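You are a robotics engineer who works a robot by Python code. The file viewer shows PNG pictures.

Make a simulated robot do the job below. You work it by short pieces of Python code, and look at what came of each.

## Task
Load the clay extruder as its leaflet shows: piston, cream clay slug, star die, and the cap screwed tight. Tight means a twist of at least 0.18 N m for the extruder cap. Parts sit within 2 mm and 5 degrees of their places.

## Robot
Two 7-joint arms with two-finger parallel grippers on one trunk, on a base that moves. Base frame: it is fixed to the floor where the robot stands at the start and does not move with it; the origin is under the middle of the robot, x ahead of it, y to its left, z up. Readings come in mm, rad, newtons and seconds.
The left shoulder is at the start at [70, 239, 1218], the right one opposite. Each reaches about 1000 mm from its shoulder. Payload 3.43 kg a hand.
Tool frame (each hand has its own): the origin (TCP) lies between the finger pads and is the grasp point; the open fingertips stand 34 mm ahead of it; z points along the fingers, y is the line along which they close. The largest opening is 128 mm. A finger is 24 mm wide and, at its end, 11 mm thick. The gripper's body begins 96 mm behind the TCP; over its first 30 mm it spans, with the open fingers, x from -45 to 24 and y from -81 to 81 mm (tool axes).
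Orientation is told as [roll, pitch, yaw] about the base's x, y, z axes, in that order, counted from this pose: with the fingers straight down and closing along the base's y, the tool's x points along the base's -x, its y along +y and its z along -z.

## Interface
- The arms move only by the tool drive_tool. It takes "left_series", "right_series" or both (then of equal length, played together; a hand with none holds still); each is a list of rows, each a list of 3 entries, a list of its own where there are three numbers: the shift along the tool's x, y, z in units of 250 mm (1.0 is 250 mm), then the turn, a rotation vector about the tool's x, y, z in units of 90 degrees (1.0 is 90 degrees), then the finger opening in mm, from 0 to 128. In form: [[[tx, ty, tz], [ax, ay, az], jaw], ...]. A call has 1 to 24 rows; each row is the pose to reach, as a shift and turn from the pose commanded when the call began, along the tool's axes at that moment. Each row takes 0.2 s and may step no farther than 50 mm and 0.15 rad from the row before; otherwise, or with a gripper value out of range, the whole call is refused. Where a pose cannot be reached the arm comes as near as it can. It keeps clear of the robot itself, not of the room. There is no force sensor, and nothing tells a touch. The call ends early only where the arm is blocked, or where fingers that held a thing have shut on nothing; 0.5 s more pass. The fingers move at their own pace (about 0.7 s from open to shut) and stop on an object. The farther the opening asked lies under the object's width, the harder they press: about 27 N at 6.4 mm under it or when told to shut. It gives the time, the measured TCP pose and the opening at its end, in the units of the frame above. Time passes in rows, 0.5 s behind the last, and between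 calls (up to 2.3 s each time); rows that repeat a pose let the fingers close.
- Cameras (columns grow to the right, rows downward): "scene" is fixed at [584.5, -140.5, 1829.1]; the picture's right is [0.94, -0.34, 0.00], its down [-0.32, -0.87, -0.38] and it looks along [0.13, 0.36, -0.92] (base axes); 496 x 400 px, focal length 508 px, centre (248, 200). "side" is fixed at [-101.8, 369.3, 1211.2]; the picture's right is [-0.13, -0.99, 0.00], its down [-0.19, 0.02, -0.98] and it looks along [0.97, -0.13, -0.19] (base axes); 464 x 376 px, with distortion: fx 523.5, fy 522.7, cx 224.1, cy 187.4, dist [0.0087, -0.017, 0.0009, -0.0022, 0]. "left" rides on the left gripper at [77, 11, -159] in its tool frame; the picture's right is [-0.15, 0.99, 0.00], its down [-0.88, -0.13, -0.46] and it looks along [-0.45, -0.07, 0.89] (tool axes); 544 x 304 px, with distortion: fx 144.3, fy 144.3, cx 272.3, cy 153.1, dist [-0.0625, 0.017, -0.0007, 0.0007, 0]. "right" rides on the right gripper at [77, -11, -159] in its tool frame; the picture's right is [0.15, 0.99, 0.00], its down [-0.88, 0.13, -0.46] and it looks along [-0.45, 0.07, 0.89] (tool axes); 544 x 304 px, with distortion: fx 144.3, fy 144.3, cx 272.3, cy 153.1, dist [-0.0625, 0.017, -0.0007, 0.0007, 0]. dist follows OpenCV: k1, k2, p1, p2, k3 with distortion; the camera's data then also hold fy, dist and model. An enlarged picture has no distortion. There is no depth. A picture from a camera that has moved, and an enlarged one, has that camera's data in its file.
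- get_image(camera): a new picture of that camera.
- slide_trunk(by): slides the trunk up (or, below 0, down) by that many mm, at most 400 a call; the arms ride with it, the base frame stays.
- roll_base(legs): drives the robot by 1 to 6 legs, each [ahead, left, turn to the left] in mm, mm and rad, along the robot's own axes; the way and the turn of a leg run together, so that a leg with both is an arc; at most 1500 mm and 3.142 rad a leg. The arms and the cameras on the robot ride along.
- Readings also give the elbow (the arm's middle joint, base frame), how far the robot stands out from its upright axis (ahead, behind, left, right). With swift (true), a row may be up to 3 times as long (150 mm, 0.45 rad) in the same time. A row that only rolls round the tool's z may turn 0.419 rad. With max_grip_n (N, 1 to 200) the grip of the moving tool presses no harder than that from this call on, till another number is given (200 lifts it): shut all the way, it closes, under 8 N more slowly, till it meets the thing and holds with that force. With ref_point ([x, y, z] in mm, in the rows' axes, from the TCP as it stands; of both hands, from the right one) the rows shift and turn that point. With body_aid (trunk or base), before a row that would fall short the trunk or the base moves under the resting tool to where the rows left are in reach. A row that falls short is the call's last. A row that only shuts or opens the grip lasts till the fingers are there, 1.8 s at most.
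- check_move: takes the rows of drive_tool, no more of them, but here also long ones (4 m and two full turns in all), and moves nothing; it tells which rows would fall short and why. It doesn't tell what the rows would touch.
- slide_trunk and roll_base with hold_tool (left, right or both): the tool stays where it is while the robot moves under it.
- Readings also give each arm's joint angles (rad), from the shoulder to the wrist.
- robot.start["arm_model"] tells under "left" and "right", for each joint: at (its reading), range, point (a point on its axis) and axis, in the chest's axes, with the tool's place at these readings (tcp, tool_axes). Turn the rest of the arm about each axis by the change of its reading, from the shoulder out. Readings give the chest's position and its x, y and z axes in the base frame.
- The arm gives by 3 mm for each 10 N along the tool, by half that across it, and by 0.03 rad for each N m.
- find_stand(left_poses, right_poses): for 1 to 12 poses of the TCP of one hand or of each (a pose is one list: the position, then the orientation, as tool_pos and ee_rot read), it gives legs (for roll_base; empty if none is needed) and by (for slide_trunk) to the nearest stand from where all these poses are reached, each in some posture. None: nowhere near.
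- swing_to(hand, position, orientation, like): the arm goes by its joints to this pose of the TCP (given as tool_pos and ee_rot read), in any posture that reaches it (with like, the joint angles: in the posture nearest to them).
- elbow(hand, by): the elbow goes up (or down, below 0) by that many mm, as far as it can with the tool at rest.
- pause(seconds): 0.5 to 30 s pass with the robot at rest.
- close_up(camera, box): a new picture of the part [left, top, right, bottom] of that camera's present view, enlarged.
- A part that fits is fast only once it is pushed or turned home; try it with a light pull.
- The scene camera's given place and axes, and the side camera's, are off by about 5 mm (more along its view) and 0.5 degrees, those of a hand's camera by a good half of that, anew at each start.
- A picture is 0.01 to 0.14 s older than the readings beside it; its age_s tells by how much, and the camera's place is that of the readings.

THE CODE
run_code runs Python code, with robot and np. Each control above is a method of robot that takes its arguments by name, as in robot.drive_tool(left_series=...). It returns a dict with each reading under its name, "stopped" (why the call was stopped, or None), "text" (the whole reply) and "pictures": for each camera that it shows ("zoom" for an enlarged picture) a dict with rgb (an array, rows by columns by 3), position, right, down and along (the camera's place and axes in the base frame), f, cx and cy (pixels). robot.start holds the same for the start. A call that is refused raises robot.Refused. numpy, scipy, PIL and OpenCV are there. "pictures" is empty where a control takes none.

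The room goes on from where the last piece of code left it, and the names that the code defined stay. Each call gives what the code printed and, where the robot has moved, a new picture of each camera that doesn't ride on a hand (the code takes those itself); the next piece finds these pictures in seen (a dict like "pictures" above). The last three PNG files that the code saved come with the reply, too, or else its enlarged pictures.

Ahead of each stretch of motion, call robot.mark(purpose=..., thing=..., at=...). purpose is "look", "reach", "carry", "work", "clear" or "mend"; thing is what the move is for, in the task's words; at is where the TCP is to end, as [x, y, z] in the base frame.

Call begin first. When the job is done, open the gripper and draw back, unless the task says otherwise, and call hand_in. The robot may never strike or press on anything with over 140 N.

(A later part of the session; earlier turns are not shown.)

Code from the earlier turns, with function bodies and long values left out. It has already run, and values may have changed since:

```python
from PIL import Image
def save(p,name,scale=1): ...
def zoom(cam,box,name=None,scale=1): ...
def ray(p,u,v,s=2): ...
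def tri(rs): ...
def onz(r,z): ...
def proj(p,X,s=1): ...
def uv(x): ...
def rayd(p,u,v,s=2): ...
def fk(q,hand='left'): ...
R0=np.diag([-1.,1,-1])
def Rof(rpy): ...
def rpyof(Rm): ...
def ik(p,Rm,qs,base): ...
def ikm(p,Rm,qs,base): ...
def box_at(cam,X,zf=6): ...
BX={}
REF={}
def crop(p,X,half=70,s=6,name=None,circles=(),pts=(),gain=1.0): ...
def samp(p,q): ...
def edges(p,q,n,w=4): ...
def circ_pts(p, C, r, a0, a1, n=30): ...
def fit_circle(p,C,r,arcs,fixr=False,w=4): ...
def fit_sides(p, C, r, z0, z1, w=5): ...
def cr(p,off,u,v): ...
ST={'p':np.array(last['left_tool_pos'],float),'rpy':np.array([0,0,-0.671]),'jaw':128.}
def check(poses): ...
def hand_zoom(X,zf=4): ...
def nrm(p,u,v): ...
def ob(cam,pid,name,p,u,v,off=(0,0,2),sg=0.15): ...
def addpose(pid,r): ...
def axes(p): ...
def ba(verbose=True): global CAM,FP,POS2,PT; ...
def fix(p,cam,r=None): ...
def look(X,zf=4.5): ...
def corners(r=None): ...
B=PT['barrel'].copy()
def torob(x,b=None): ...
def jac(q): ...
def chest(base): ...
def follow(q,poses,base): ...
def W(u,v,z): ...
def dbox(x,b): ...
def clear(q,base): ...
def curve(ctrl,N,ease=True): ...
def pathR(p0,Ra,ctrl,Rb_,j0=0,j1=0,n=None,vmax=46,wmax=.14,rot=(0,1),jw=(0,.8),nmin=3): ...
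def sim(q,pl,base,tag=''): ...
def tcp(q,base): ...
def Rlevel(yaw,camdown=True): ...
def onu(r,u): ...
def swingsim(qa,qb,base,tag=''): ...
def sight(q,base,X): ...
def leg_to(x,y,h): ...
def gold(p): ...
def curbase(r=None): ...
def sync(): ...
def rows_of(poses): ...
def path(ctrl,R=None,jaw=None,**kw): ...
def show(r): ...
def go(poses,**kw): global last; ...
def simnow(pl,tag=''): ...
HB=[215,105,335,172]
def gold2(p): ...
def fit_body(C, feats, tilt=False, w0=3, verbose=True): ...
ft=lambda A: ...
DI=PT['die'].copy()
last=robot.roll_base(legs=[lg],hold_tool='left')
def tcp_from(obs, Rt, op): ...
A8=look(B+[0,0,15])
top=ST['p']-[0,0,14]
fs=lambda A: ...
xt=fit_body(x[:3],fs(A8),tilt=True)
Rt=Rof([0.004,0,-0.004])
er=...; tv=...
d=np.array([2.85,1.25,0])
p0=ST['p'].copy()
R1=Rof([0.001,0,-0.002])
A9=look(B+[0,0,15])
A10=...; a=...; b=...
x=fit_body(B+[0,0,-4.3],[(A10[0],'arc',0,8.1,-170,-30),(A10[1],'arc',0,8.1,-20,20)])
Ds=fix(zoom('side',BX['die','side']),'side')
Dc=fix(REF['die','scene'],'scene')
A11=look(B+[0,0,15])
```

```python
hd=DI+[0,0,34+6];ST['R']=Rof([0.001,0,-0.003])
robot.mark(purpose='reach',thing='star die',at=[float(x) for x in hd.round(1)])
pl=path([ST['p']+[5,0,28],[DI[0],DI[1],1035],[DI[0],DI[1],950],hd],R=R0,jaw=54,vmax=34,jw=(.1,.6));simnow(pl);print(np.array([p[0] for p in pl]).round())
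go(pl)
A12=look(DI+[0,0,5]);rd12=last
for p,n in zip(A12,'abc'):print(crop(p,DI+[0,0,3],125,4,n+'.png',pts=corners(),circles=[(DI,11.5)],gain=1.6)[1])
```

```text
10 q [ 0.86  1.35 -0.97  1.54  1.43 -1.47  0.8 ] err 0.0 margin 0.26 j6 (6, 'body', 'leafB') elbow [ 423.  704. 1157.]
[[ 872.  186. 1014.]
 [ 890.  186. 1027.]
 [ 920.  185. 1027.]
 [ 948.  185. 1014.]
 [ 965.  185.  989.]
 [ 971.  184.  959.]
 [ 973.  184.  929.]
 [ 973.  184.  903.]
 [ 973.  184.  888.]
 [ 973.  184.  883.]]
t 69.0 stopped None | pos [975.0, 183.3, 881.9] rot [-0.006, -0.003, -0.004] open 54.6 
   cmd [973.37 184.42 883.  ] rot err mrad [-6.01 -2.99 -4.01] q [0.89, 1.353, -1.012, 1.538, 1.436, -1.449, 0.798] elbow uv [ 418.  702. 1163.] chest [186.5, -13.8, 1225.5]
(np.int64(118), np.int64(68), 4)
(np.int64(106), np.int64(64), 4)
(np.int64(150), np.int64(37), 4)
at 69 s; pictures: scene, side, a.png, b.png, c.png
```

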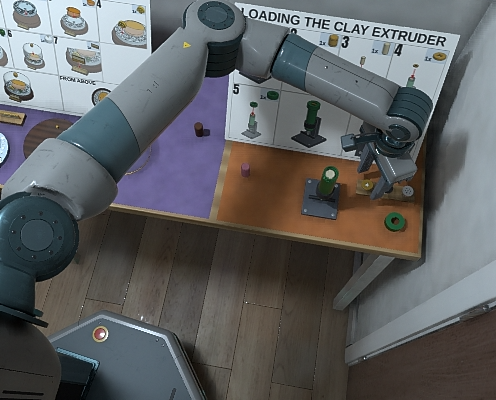

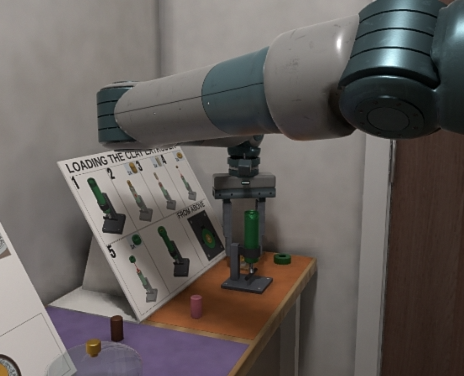

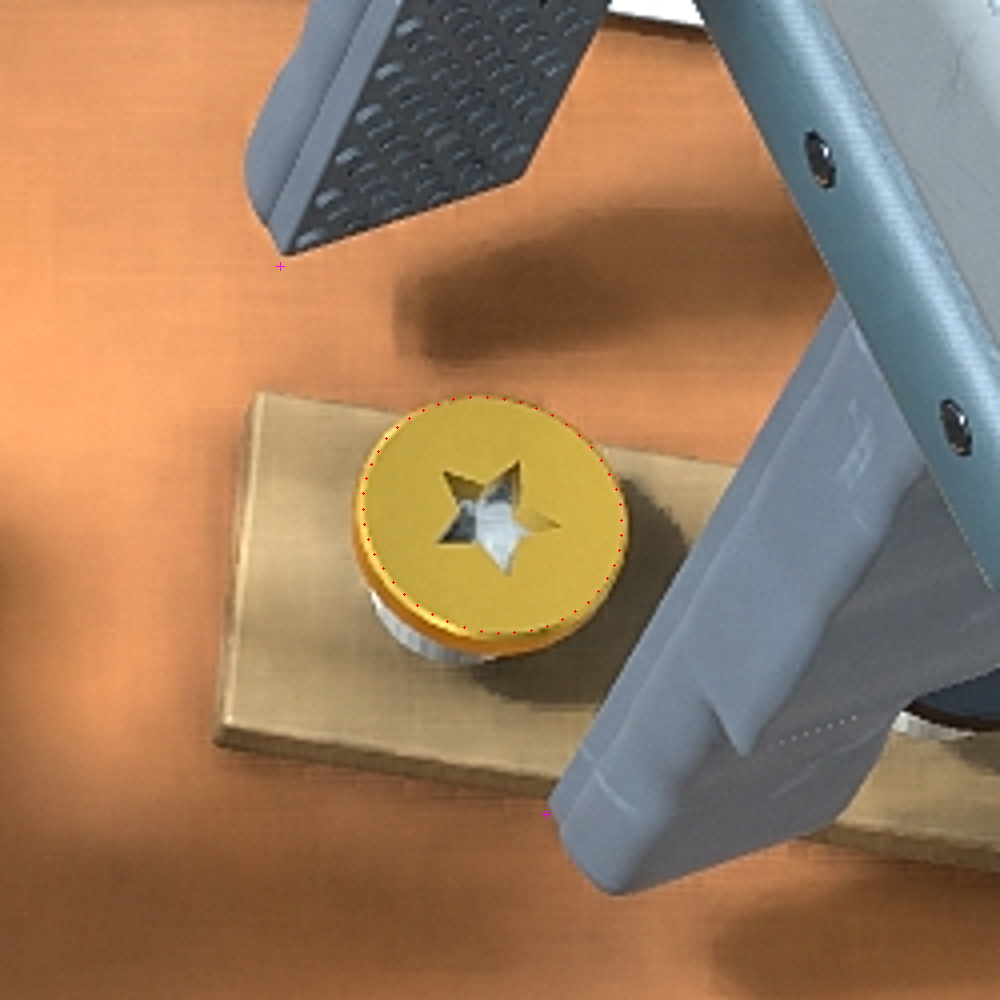

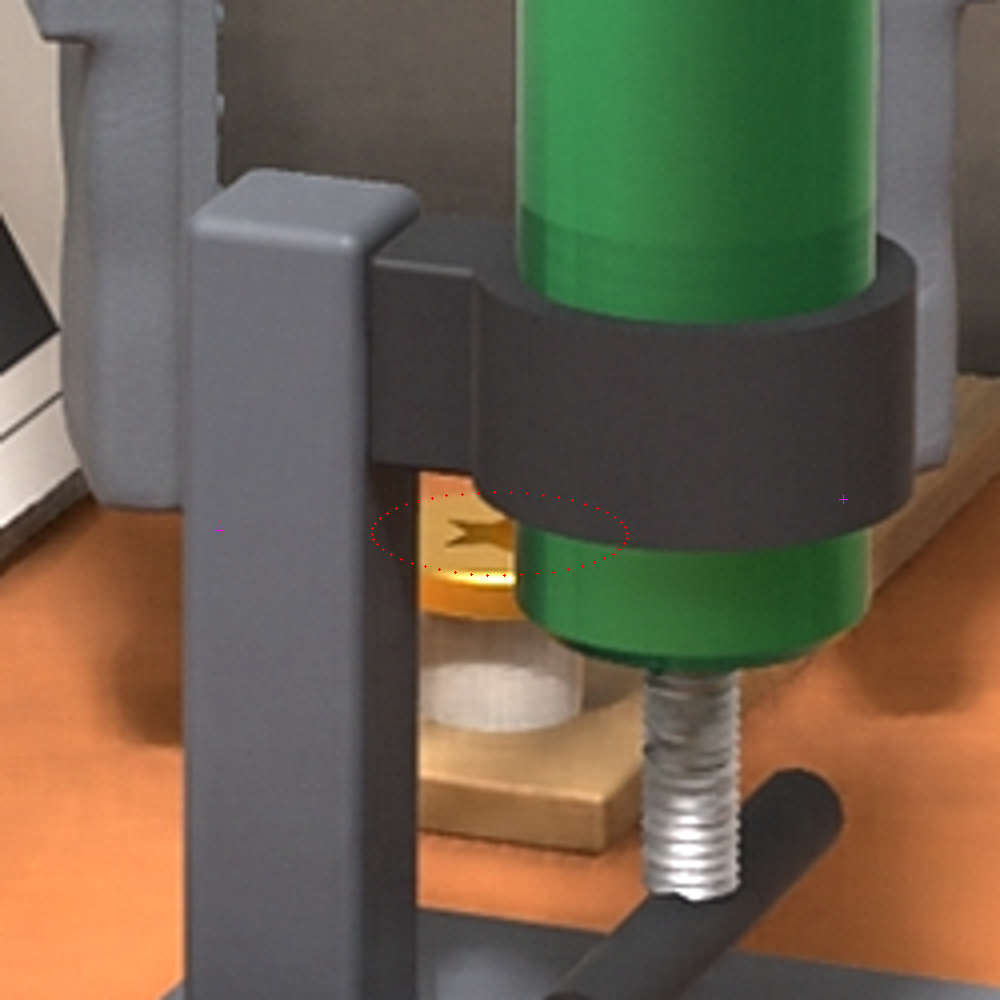

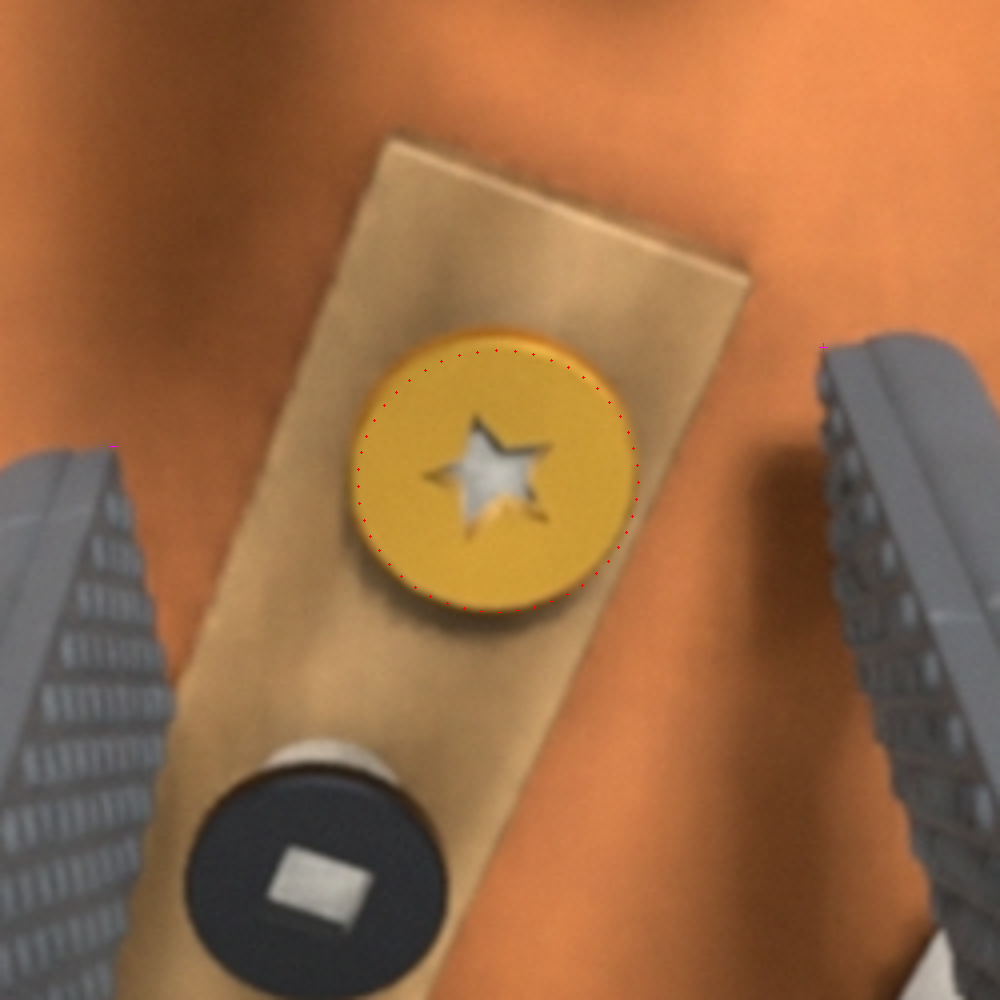

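```python
Rt=Rof([-0.006,-0.002,-0.003])
tv,er=tcp_from([(cr(A12[0],(118,68,4),286,257),1,1),(cr(A12[0],(118,68,4),524,179),1,-1),(cr(A12[1],(106,64,4),213,514),1,1)],Rt,last['left_opening']);print(tv,er,tv-last['left_tool_pos'],tv-ST['p'])
ST['p']=tv;ST['R']=Rt
gd=DI+[0,0,34-3.0]
robot.mark(purpose='reach',thing='star die',at=[float(x) for x in gd.round(1)])
go(path([gd],R=Rof([-0.001,0,0]),jaw=46,n=3))
A13=look(DI+[0,0,5]);rd13=last
def cornersAt(t,Rt,op): h=op/2+FP[1];return [t+Rt@[FP[0],h,FP[2]],t+Rt@[FP[0],-h,FP[2]],t+Rt@[-FP[0],h,FP[2]],t+Rt@[FP[0]-1,h+9,FP[2]-.4]]
for p,n in zip(A13,'abc'):print(crop(p,DI+[0,0,3],125,4,n+'.png',pts=cornersAt(ST['p'],ST['R'],last['left_opening']),circles=[(DI,11.5)],gain=1.6)[1])
print((proj(A12[1],cornersAt(tv,Rt,54.6)[3])-[106,64])*4)
```

```text
[975.8  183.61 883.14] [np.float64(0.29923676965730617), np.float64(0.2852185901432236), np.float64(0.20766203880066164)] [0.8  0.31 1.24] [ 2.43 -0.81  0.15]
t 70.0 stopped None | pos [972.5, 183.9, 871.3] rot [0.003, -0.002, 0.006] open 46.2 
   cmd [973.37 184.42 874.  ] rot err mrad [ 4.01 -1.99  6.  ] q [0.874, 1.351, -1.018, 1.541, 1.428, -1.435, 0.813] elbow uv [ 420.  702. 1163.] chest [186.4, -13.8, 1225.5]
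(np.int64(118), np.int64(68), 4)
(np.int64(106), np.int64(64), 4)
(np.int64(153), np.int64(34), 4)
[113.5  512.16]
at 70 s; pictures: scene, side, a.png, b.png, c.png
```

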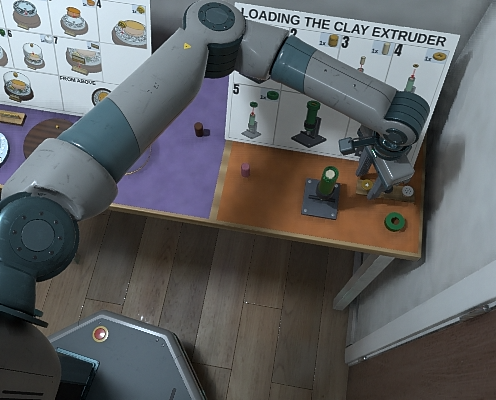

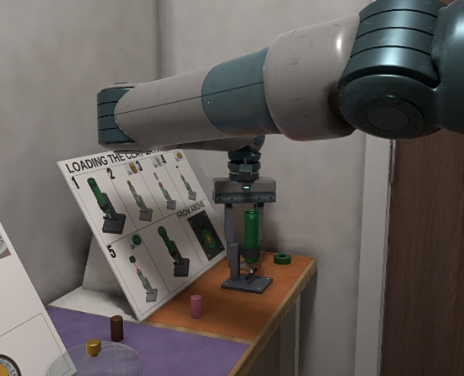

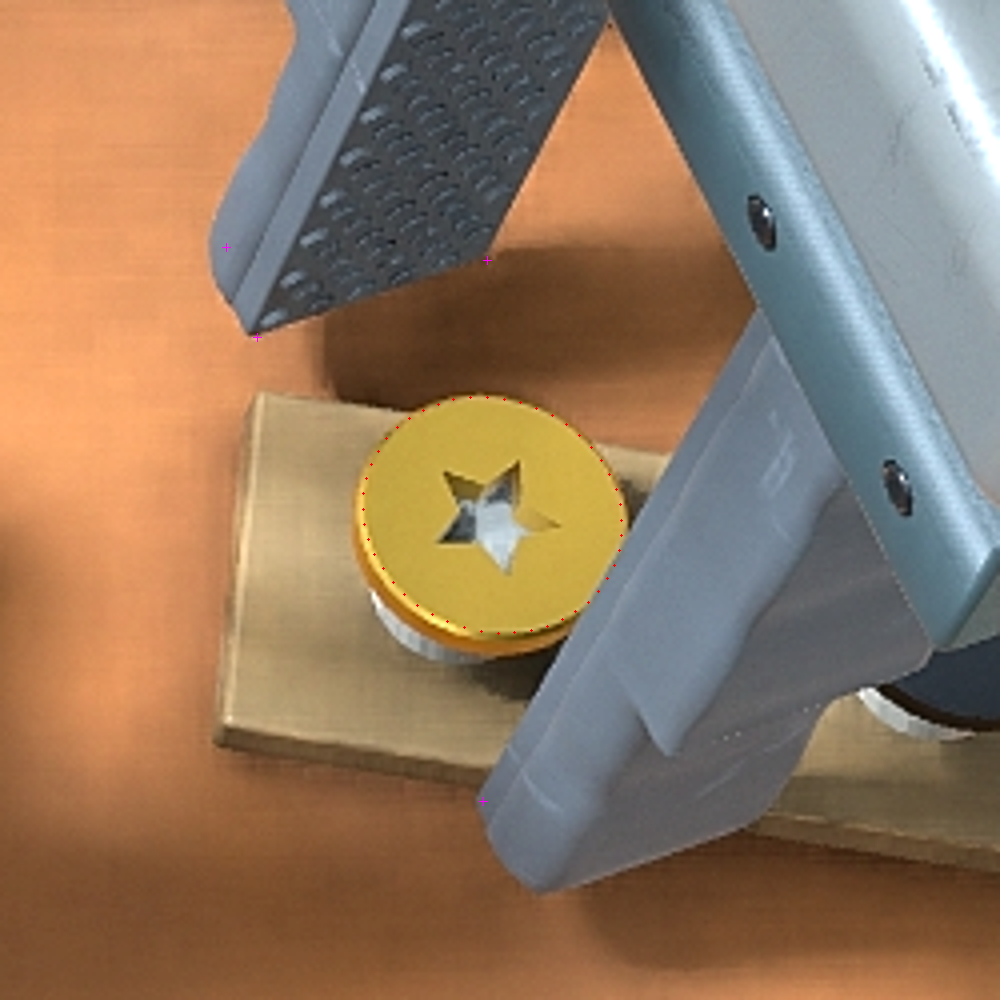

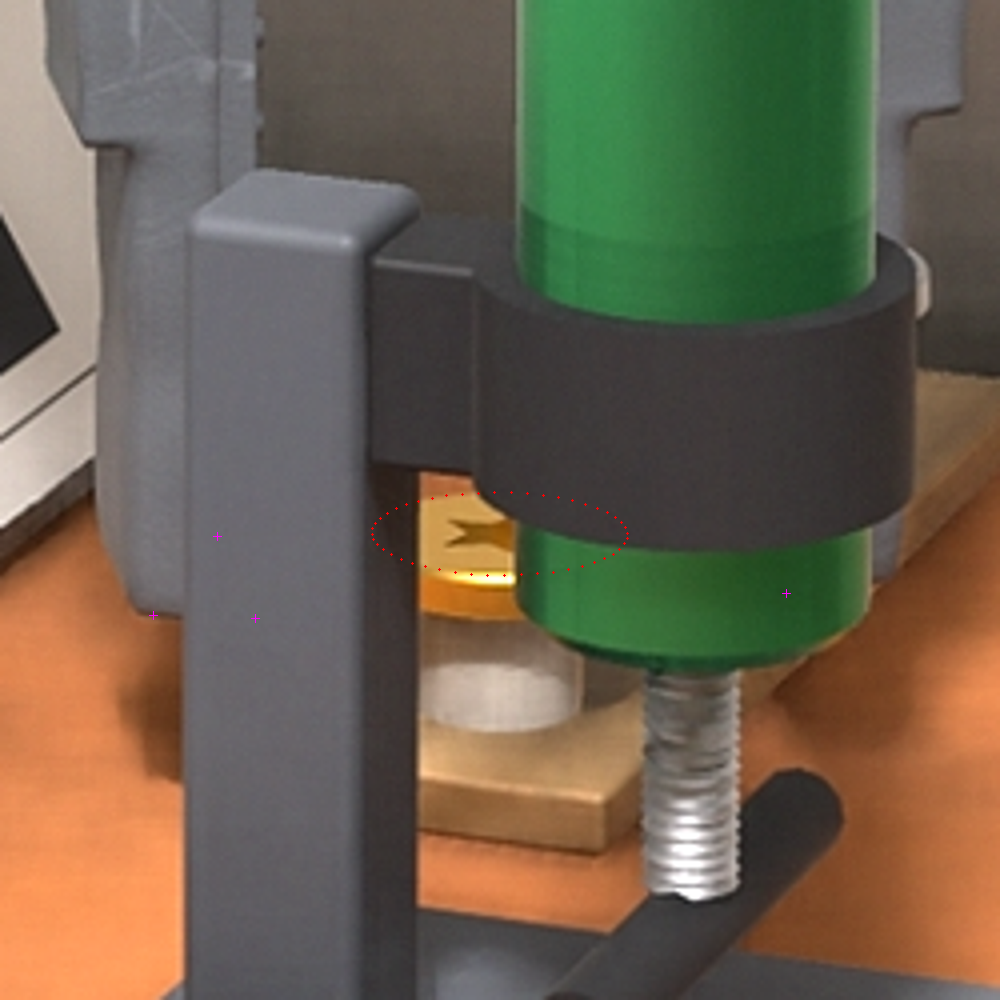

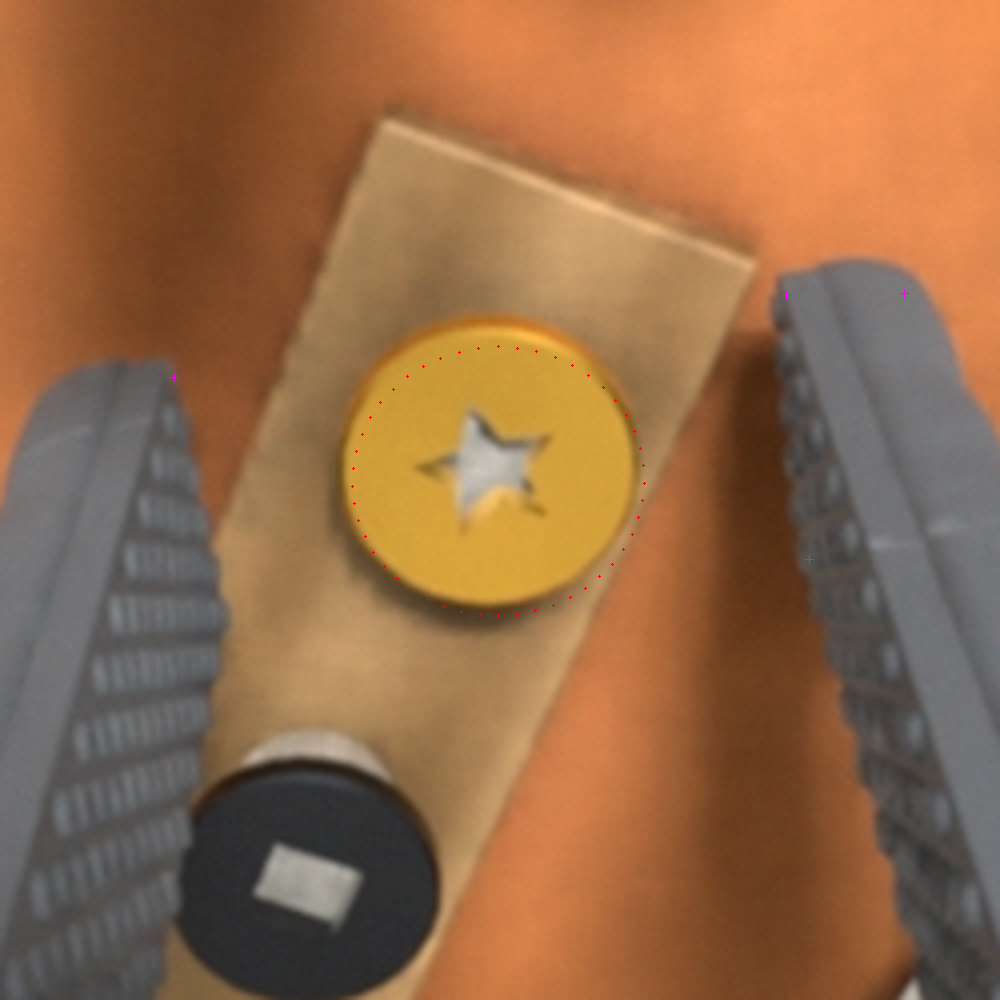

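```python
go([(ST['p'],ST['R'],28),(ST['p'],ST['R'],18.5)])
K1=fix(zoom('left',HB,'a.png',2),'left')
assert 20<last['left_opening']<24.8
hb=np.array([B[0],B[1],B[2]+35+4])
robot.mark(purpose='carry',thing='star die',at=[float(x) for x in hb.round(1)])
go(path([ST['p']+[0,0,8]],n=2))
K2=fix(zoom('left',HB,'b.png',2),'left');K3=fix(zoom('scene',box_at('scene',DI),'c.png',2),'scene')
```

```text
t 70.7 stopped None | pos [971.0, 185.5, 872.2] rot [0.004, 0.002, 0.005] open 22.9 
   cmd [973.37 184.42 874.  ] rot err mrad [4.99 2.01 4.99] q [0.874, 1.351, -1.018, 1.539, 1.429, -1.435, 0.812] elbow uv [ 422.  702. 1162.] chest [186.5, -13.8, 1225.5]
t 71.5 stopped None | pos [972.8, 184.2, 880.8] rot [0.002, 0.002, 0.005] open 22.9 
   cmd [973.37 184.42 882.  ] rot err mrad [2.99 2.01 5.  ] q [0.885, 1.353, -1.011, 1.545, 1.433, -1.454, 0.812] elbow uv [ 420.  704. 1163.] chest [186.4, -13.8, 1225.5]
at 71 s; pictures: scene, side, a.png, b.png, c.png
```

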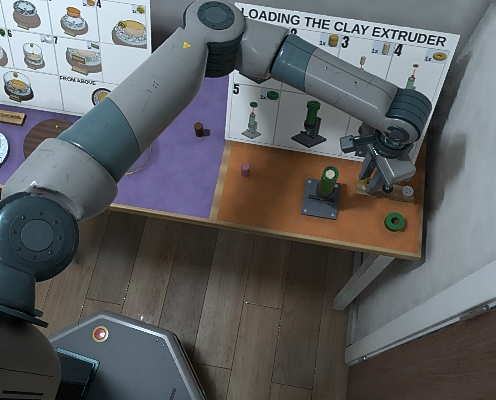

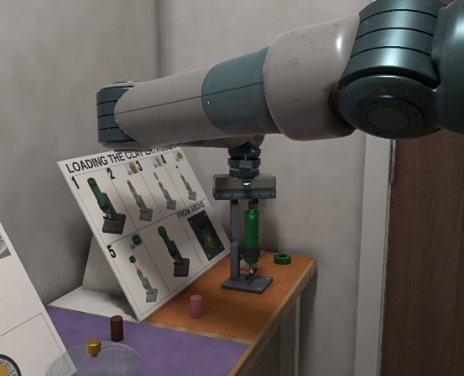

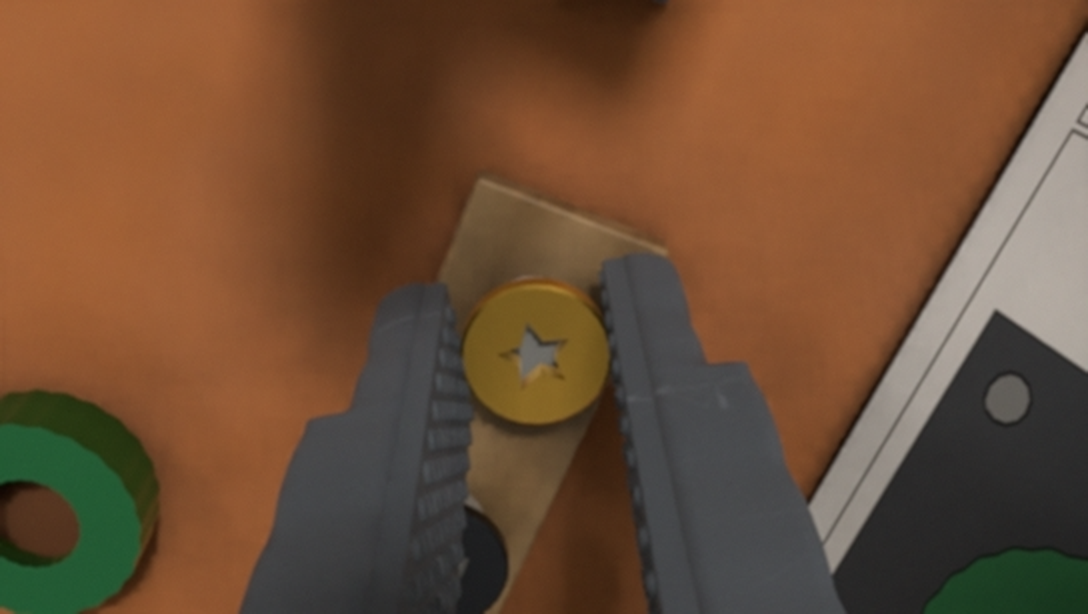

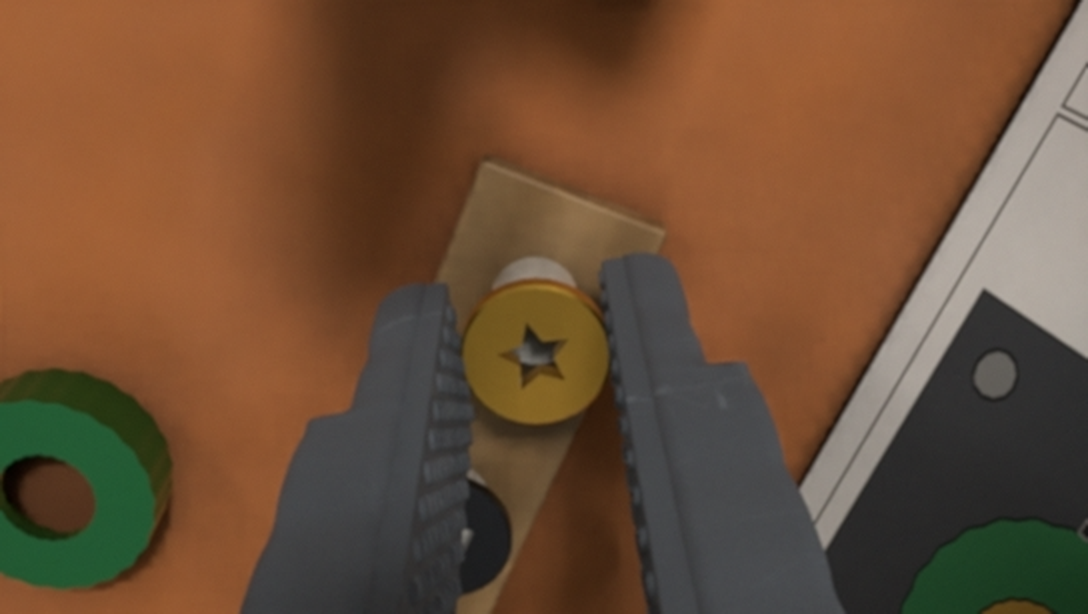

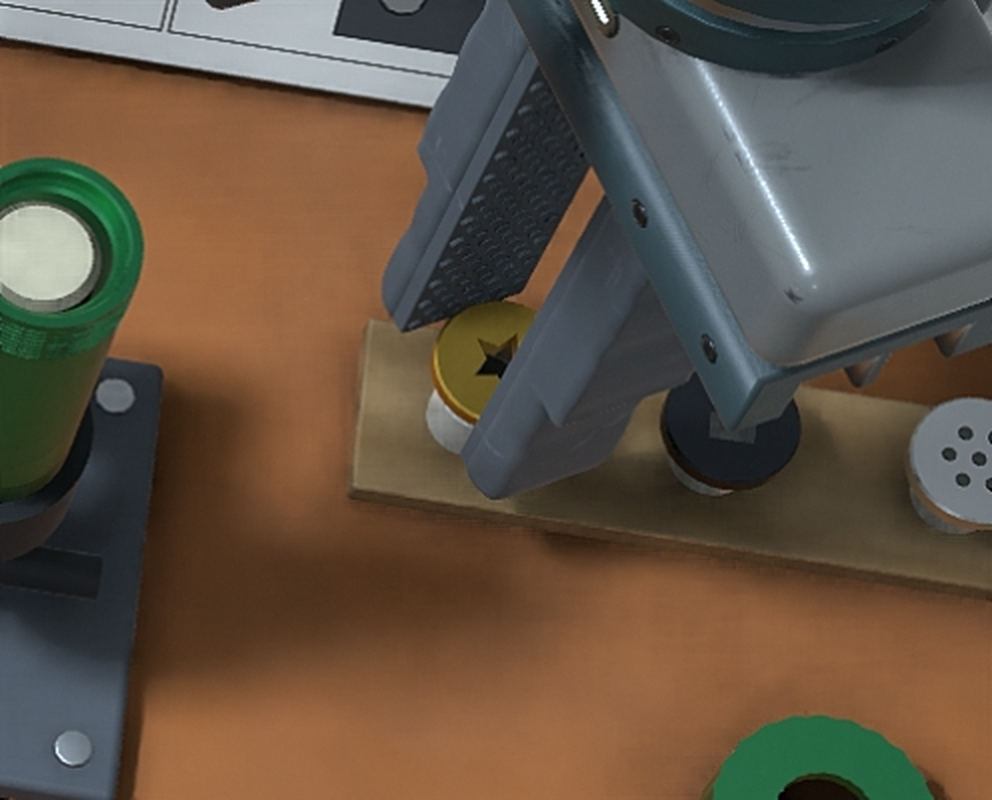

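```python
ST['R']=Rof([0.001,0,0.003])
pl=path([[DI[0],DI[1],950],[DI[0]-3,DI[1],1045],[B[0],B[1],1046],hb+[0.8,0,0]],vmax=28)
assert all(p[0][2]>hb[2]-.1 for p in pl if p[0][0]<925);simnow(pl)
go(pl)
A14=look(B+[0,0,6]);rd14=last
top=B+[0,0,8]
for p,n in zip(A14,'abc'):print(crop(p,B+[0,0,5],80,6,n+'.png',circles=[(top,11.5),(top-[0,0,3.5],12,(0,255,0)),(B,14.5,(0,0,255))],gain=1.5)[1])
```

```text
12 q [ 1.01  1.57 -0.95  1.96  1.6  -1.64  1.04] err 0.1 margin 0.24 j6 (6, 'body', 'leafB') elbow [ 355.  731. 1223.]
t 74.2 stopped None | pos [870.1, 185.0, 1010.4] rot [0.002, 0.003, 0.005] open 22.9 
   cmd [ 869.67  186.47 1009.85] rot err mrad [0.99 3.   2.  ] q [0.974, 1.573, -0.909, 1.962, 1.595, -1.632, 1.045] elbow uv [ 352.  728. 1229.] chest [186.0, -13.5, 1225.5]
(np.int64(165), np.int64(110), 6)
(np.int64(154), np.int64(106), 6)
(np.int64(195), np.int64(78), 6)
at 74 s; pictures: scene, side, a.png, b.png, c.png
```

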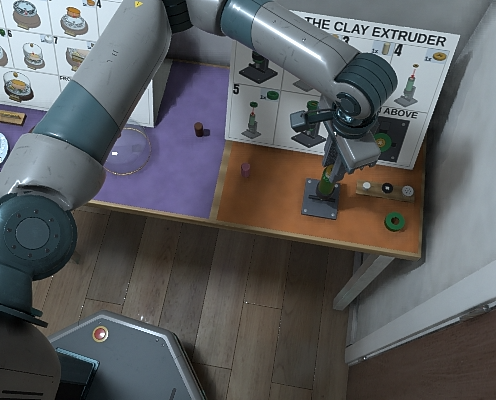

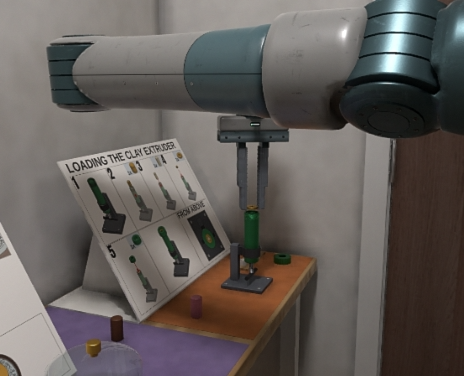

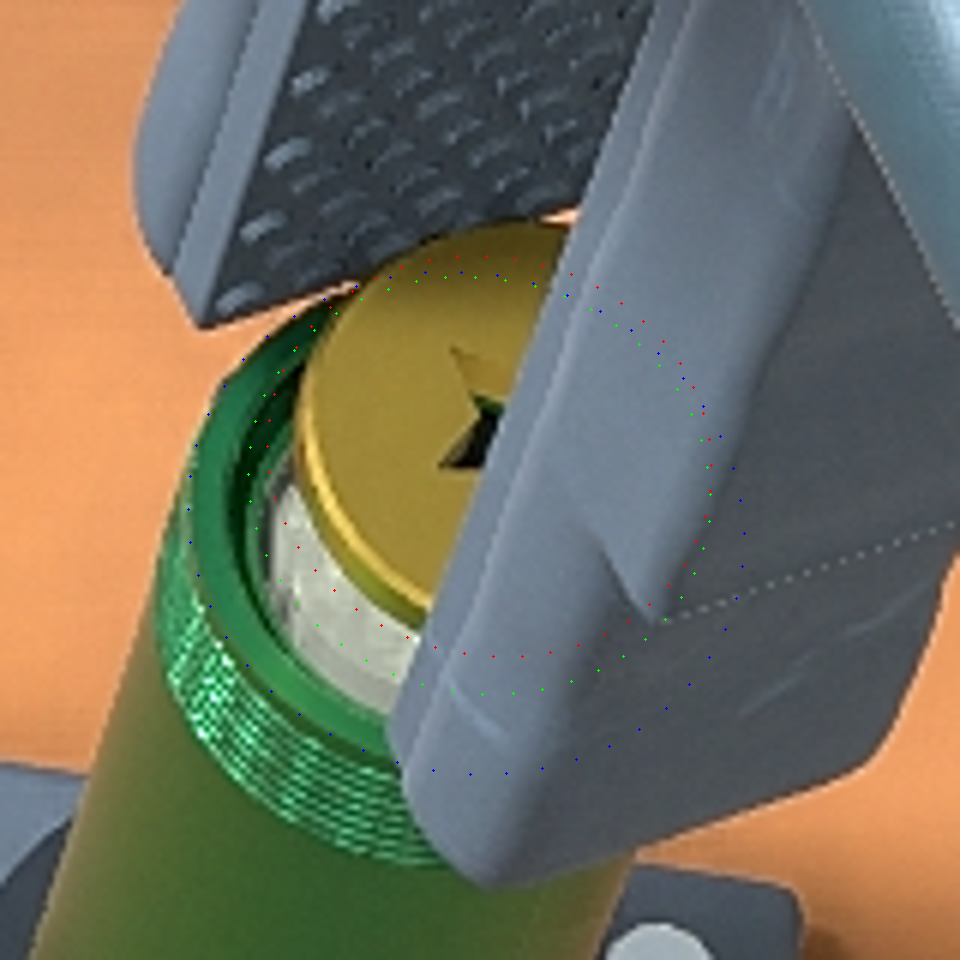

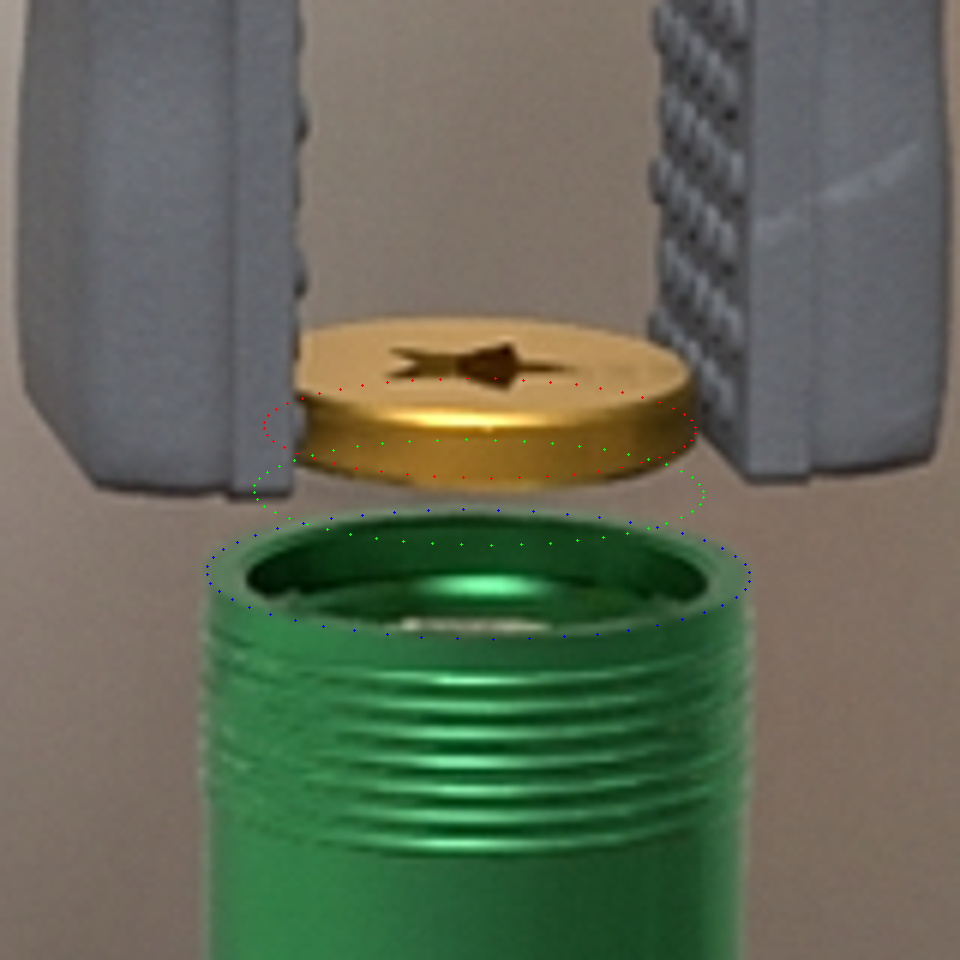

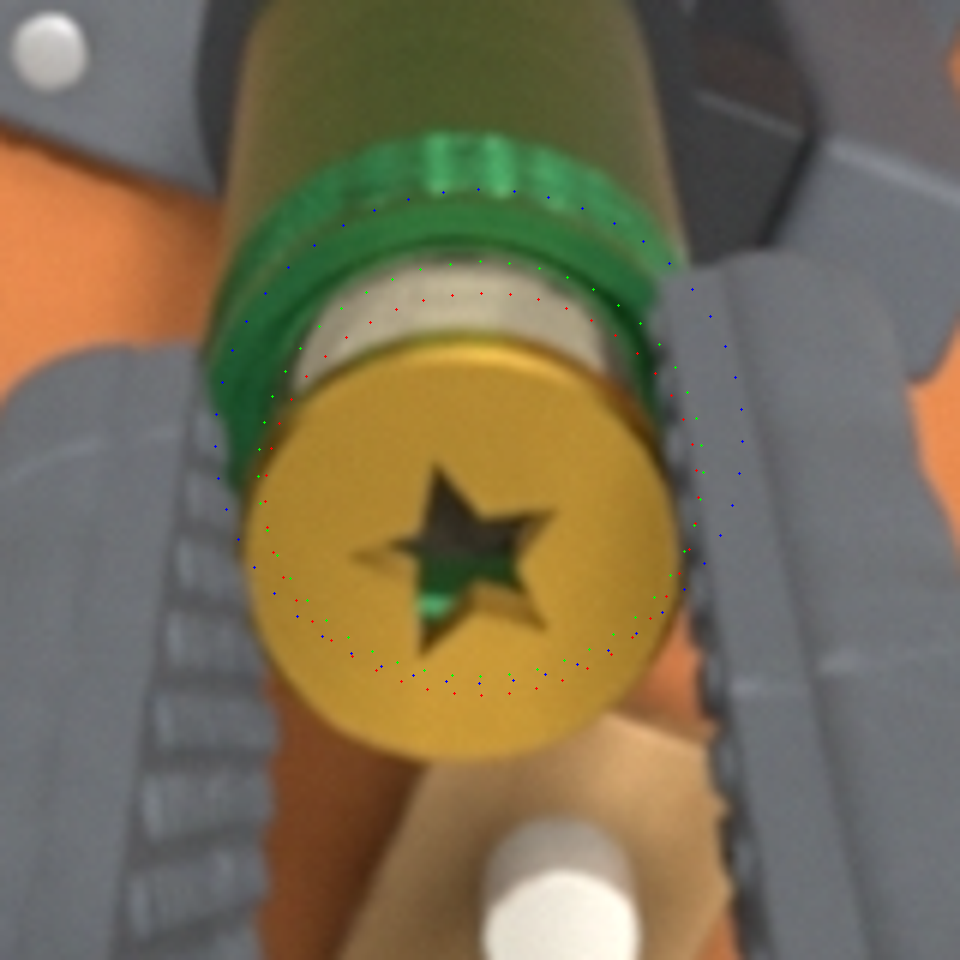

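```python
fd=lambda A:[(A[0],'arc',-0.5,12,-85,-5),(A[0],'arc',-3.5,12,175,240),(A[1],'arc',0,11.5,-45,45),(A[1],'side',12,-0.8,-3,1),(A[1],'arc',-4,11.5,130,230)]
x=fit_body(B+[1.8,0,11],fd(A14));print(x[:3]-B)
xt=fit_body(x[:3],fd(A14),tilt=True);print(xt[:3]-B,xt[3:])
# star tips as a second measure
t1=onz(cr(Dc,(202,152,10),326,339),DI[2])-DI;t2=onz(cr(Dc,(202,152,10),307,520),DI[2])-DI
def sh(r,d):return (r[0]-d,r[1])
print('tips',tri([sh(cr(A14[0],(165,110,6),449,345),t1),sh(cr(A14[0],(165,110,6),437,468),t2),sh(cr(A14[1],(154,106,6),388,347),t1),sh(cr(A14[1],(154,106,6),385,379),t2)])[0]-B)
Rt=Rof([0.002,0.002,0.004])
tv,er=tcp_from([(cr(A14[0],(165,110,6),202,329),1,1),(cr(A14[1],(154,106,6),293,497),1,1),(cr(A14[1],(154,106,6),749,483),-1,1)],Rt,last['left_opening']);print(tv,er,tv-last['left_tool_pos'],tv-ST['p'],'die top - tcp',x[:3]-tv,'tips over rim',tv[2]-34-B[2])
for p,n in zip(A14[:2],'ab'):crop(p,B+[0,0,5],80,6,n+'.png',circles=[(x[:3],11.5),(x[:3]-[0,0,3.5],12,(0,255,0)),(B,12.4,(0,0,255))],gain=1.5)
```

```text
res px [(-0.0, 0.59), (0.05, 0.38), (-0.05, 0.33), (0.25, 0.62), (-0.05, 0.16)]
[ 2.06 -0.33 10.81]
   res px [(0.01, 0.56), (0.06, 0.35), (0.01, 0.21), (0.41, 0.63), (-0.01, 0.15)]
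[ 2.08 -0.35 10.81] [ 1.06 -0.43]
tips [ 2.64  1.6  11.3 ]
[ 869.45  186.21 1011.95] [np.float64(0.0690658638547555), np.float64(0.12450164724137965), np.float64(0.17528133631005577)] [-0.65  1.21  1.55] [-0.22 -0.26  2.1 ] die top - tcp [  1.48  -0.07 -30.29] tips over rim 7.100342742601242
at 74 s; pictures: a.png, b.png
```

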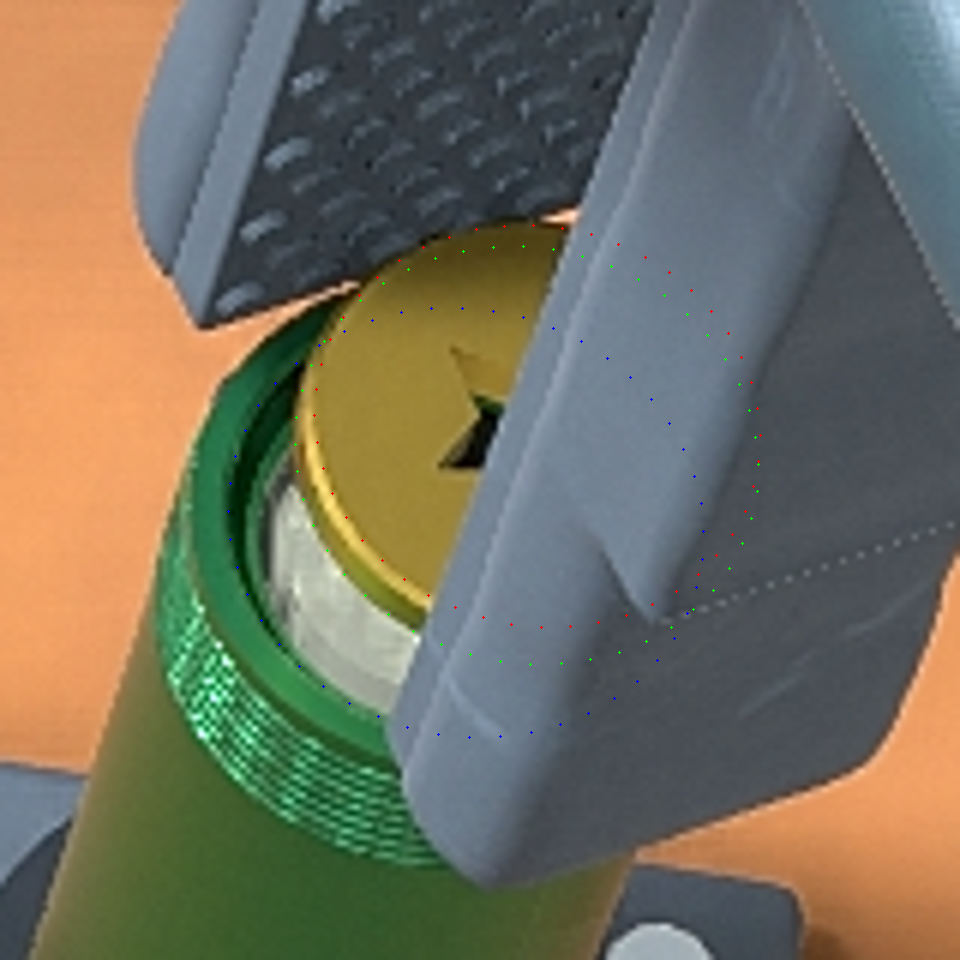

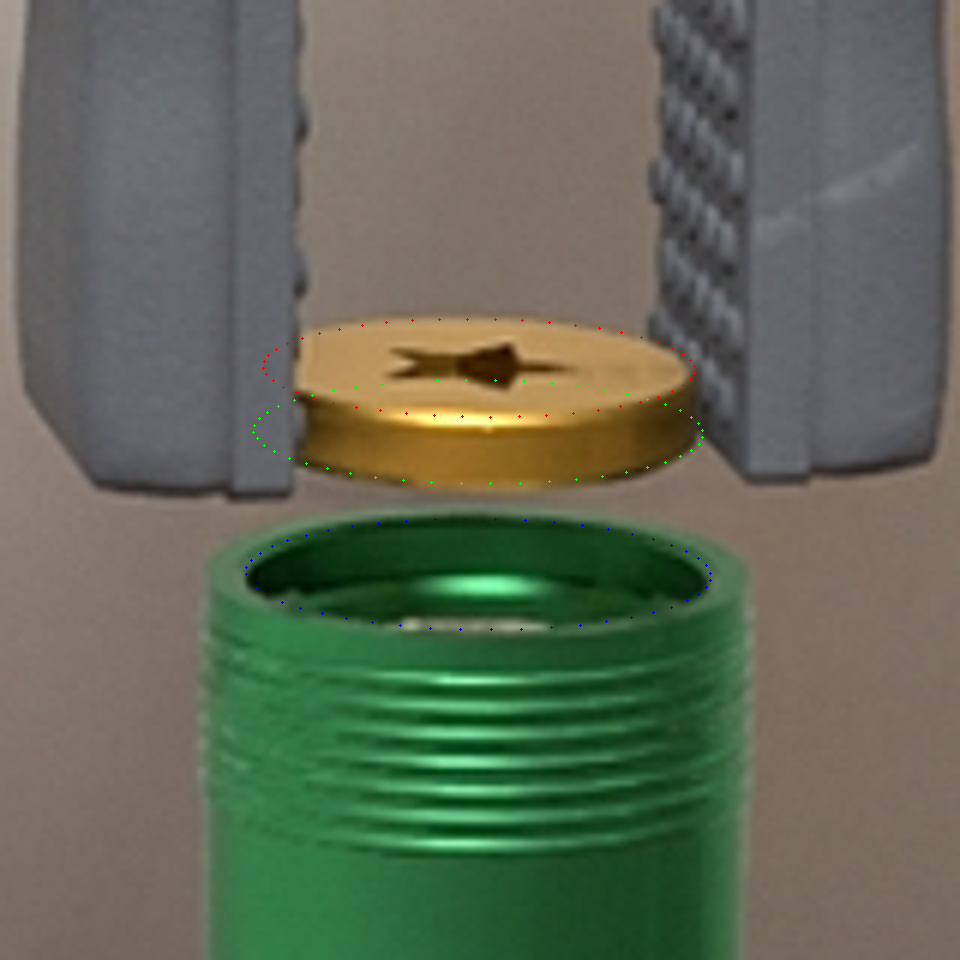

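```python
ST['p']=tv.copy();ST['R']=Rt
d=np.array([-2.0,0.35,0]);p0=ST['p'].copy()
robot.mark(purpose='carry',thing='star die',at=[float(k) for k in (p0+d-[0,0,6.9]).round(1)])
go([(p0+d-[0,0,k],Rt,ST['jaw']) for k in (2,4.5,5.8)])
A15=look(B+[0,0,6]);rd15=last
fd=lambda A:[(A[0],'arc',-0.5,11.9,-85,-55),(A[0],'arc',-3.5,11.9,175,235),(A[1],'arc',0,11.45,-45,45),(A[1],'side',11.9,-0.8,-3,1),(A[1],'arc',-4,11.45,130,230)]
x=fit_body(B+[0,0,5],fd(A15));print(x[:3]-B)
for p,n in zip(A15,'abc'):print(crop(p,B+[0,0,3],70,7,n+'.png',circles=[(x[:3],11.45),(x[:3]-[0,0,3.5],11.9,(0,255,0)),(B,12.4,(0,0,255))] if n!='c' else [],gain=1.5)[1])
```

```text
t 75.6 stopped None | pos [867.0, 186.3, 1003.5] rot [0.002, 0.003, 0.005] open 22.9 
   cmd [ 867.45  186.56 1006.15] rot err mrad [-0.  1.  1.] q [0.962, 1.58, -0.918, 1.97, 1.592, -1.607, 1.045] elbow uv [ 349.  730. 1228.] chest [185.8, -13.7, 1225.5]
   res px [(0.05, 0.25), (-0.08, 0.42), (0.29, 0.33), (-0.13, 0.6), (0.35, 0.42)]
[-0.31 -0.09  4.26]
(np.int64(174), np.int64(123), 7)
(np.int64(164), np.int64(123), 7)
(np.int64(204), np.int64(89), 7)
at 76 s; pictures: scene, side, a.png, b.png, c.png
```

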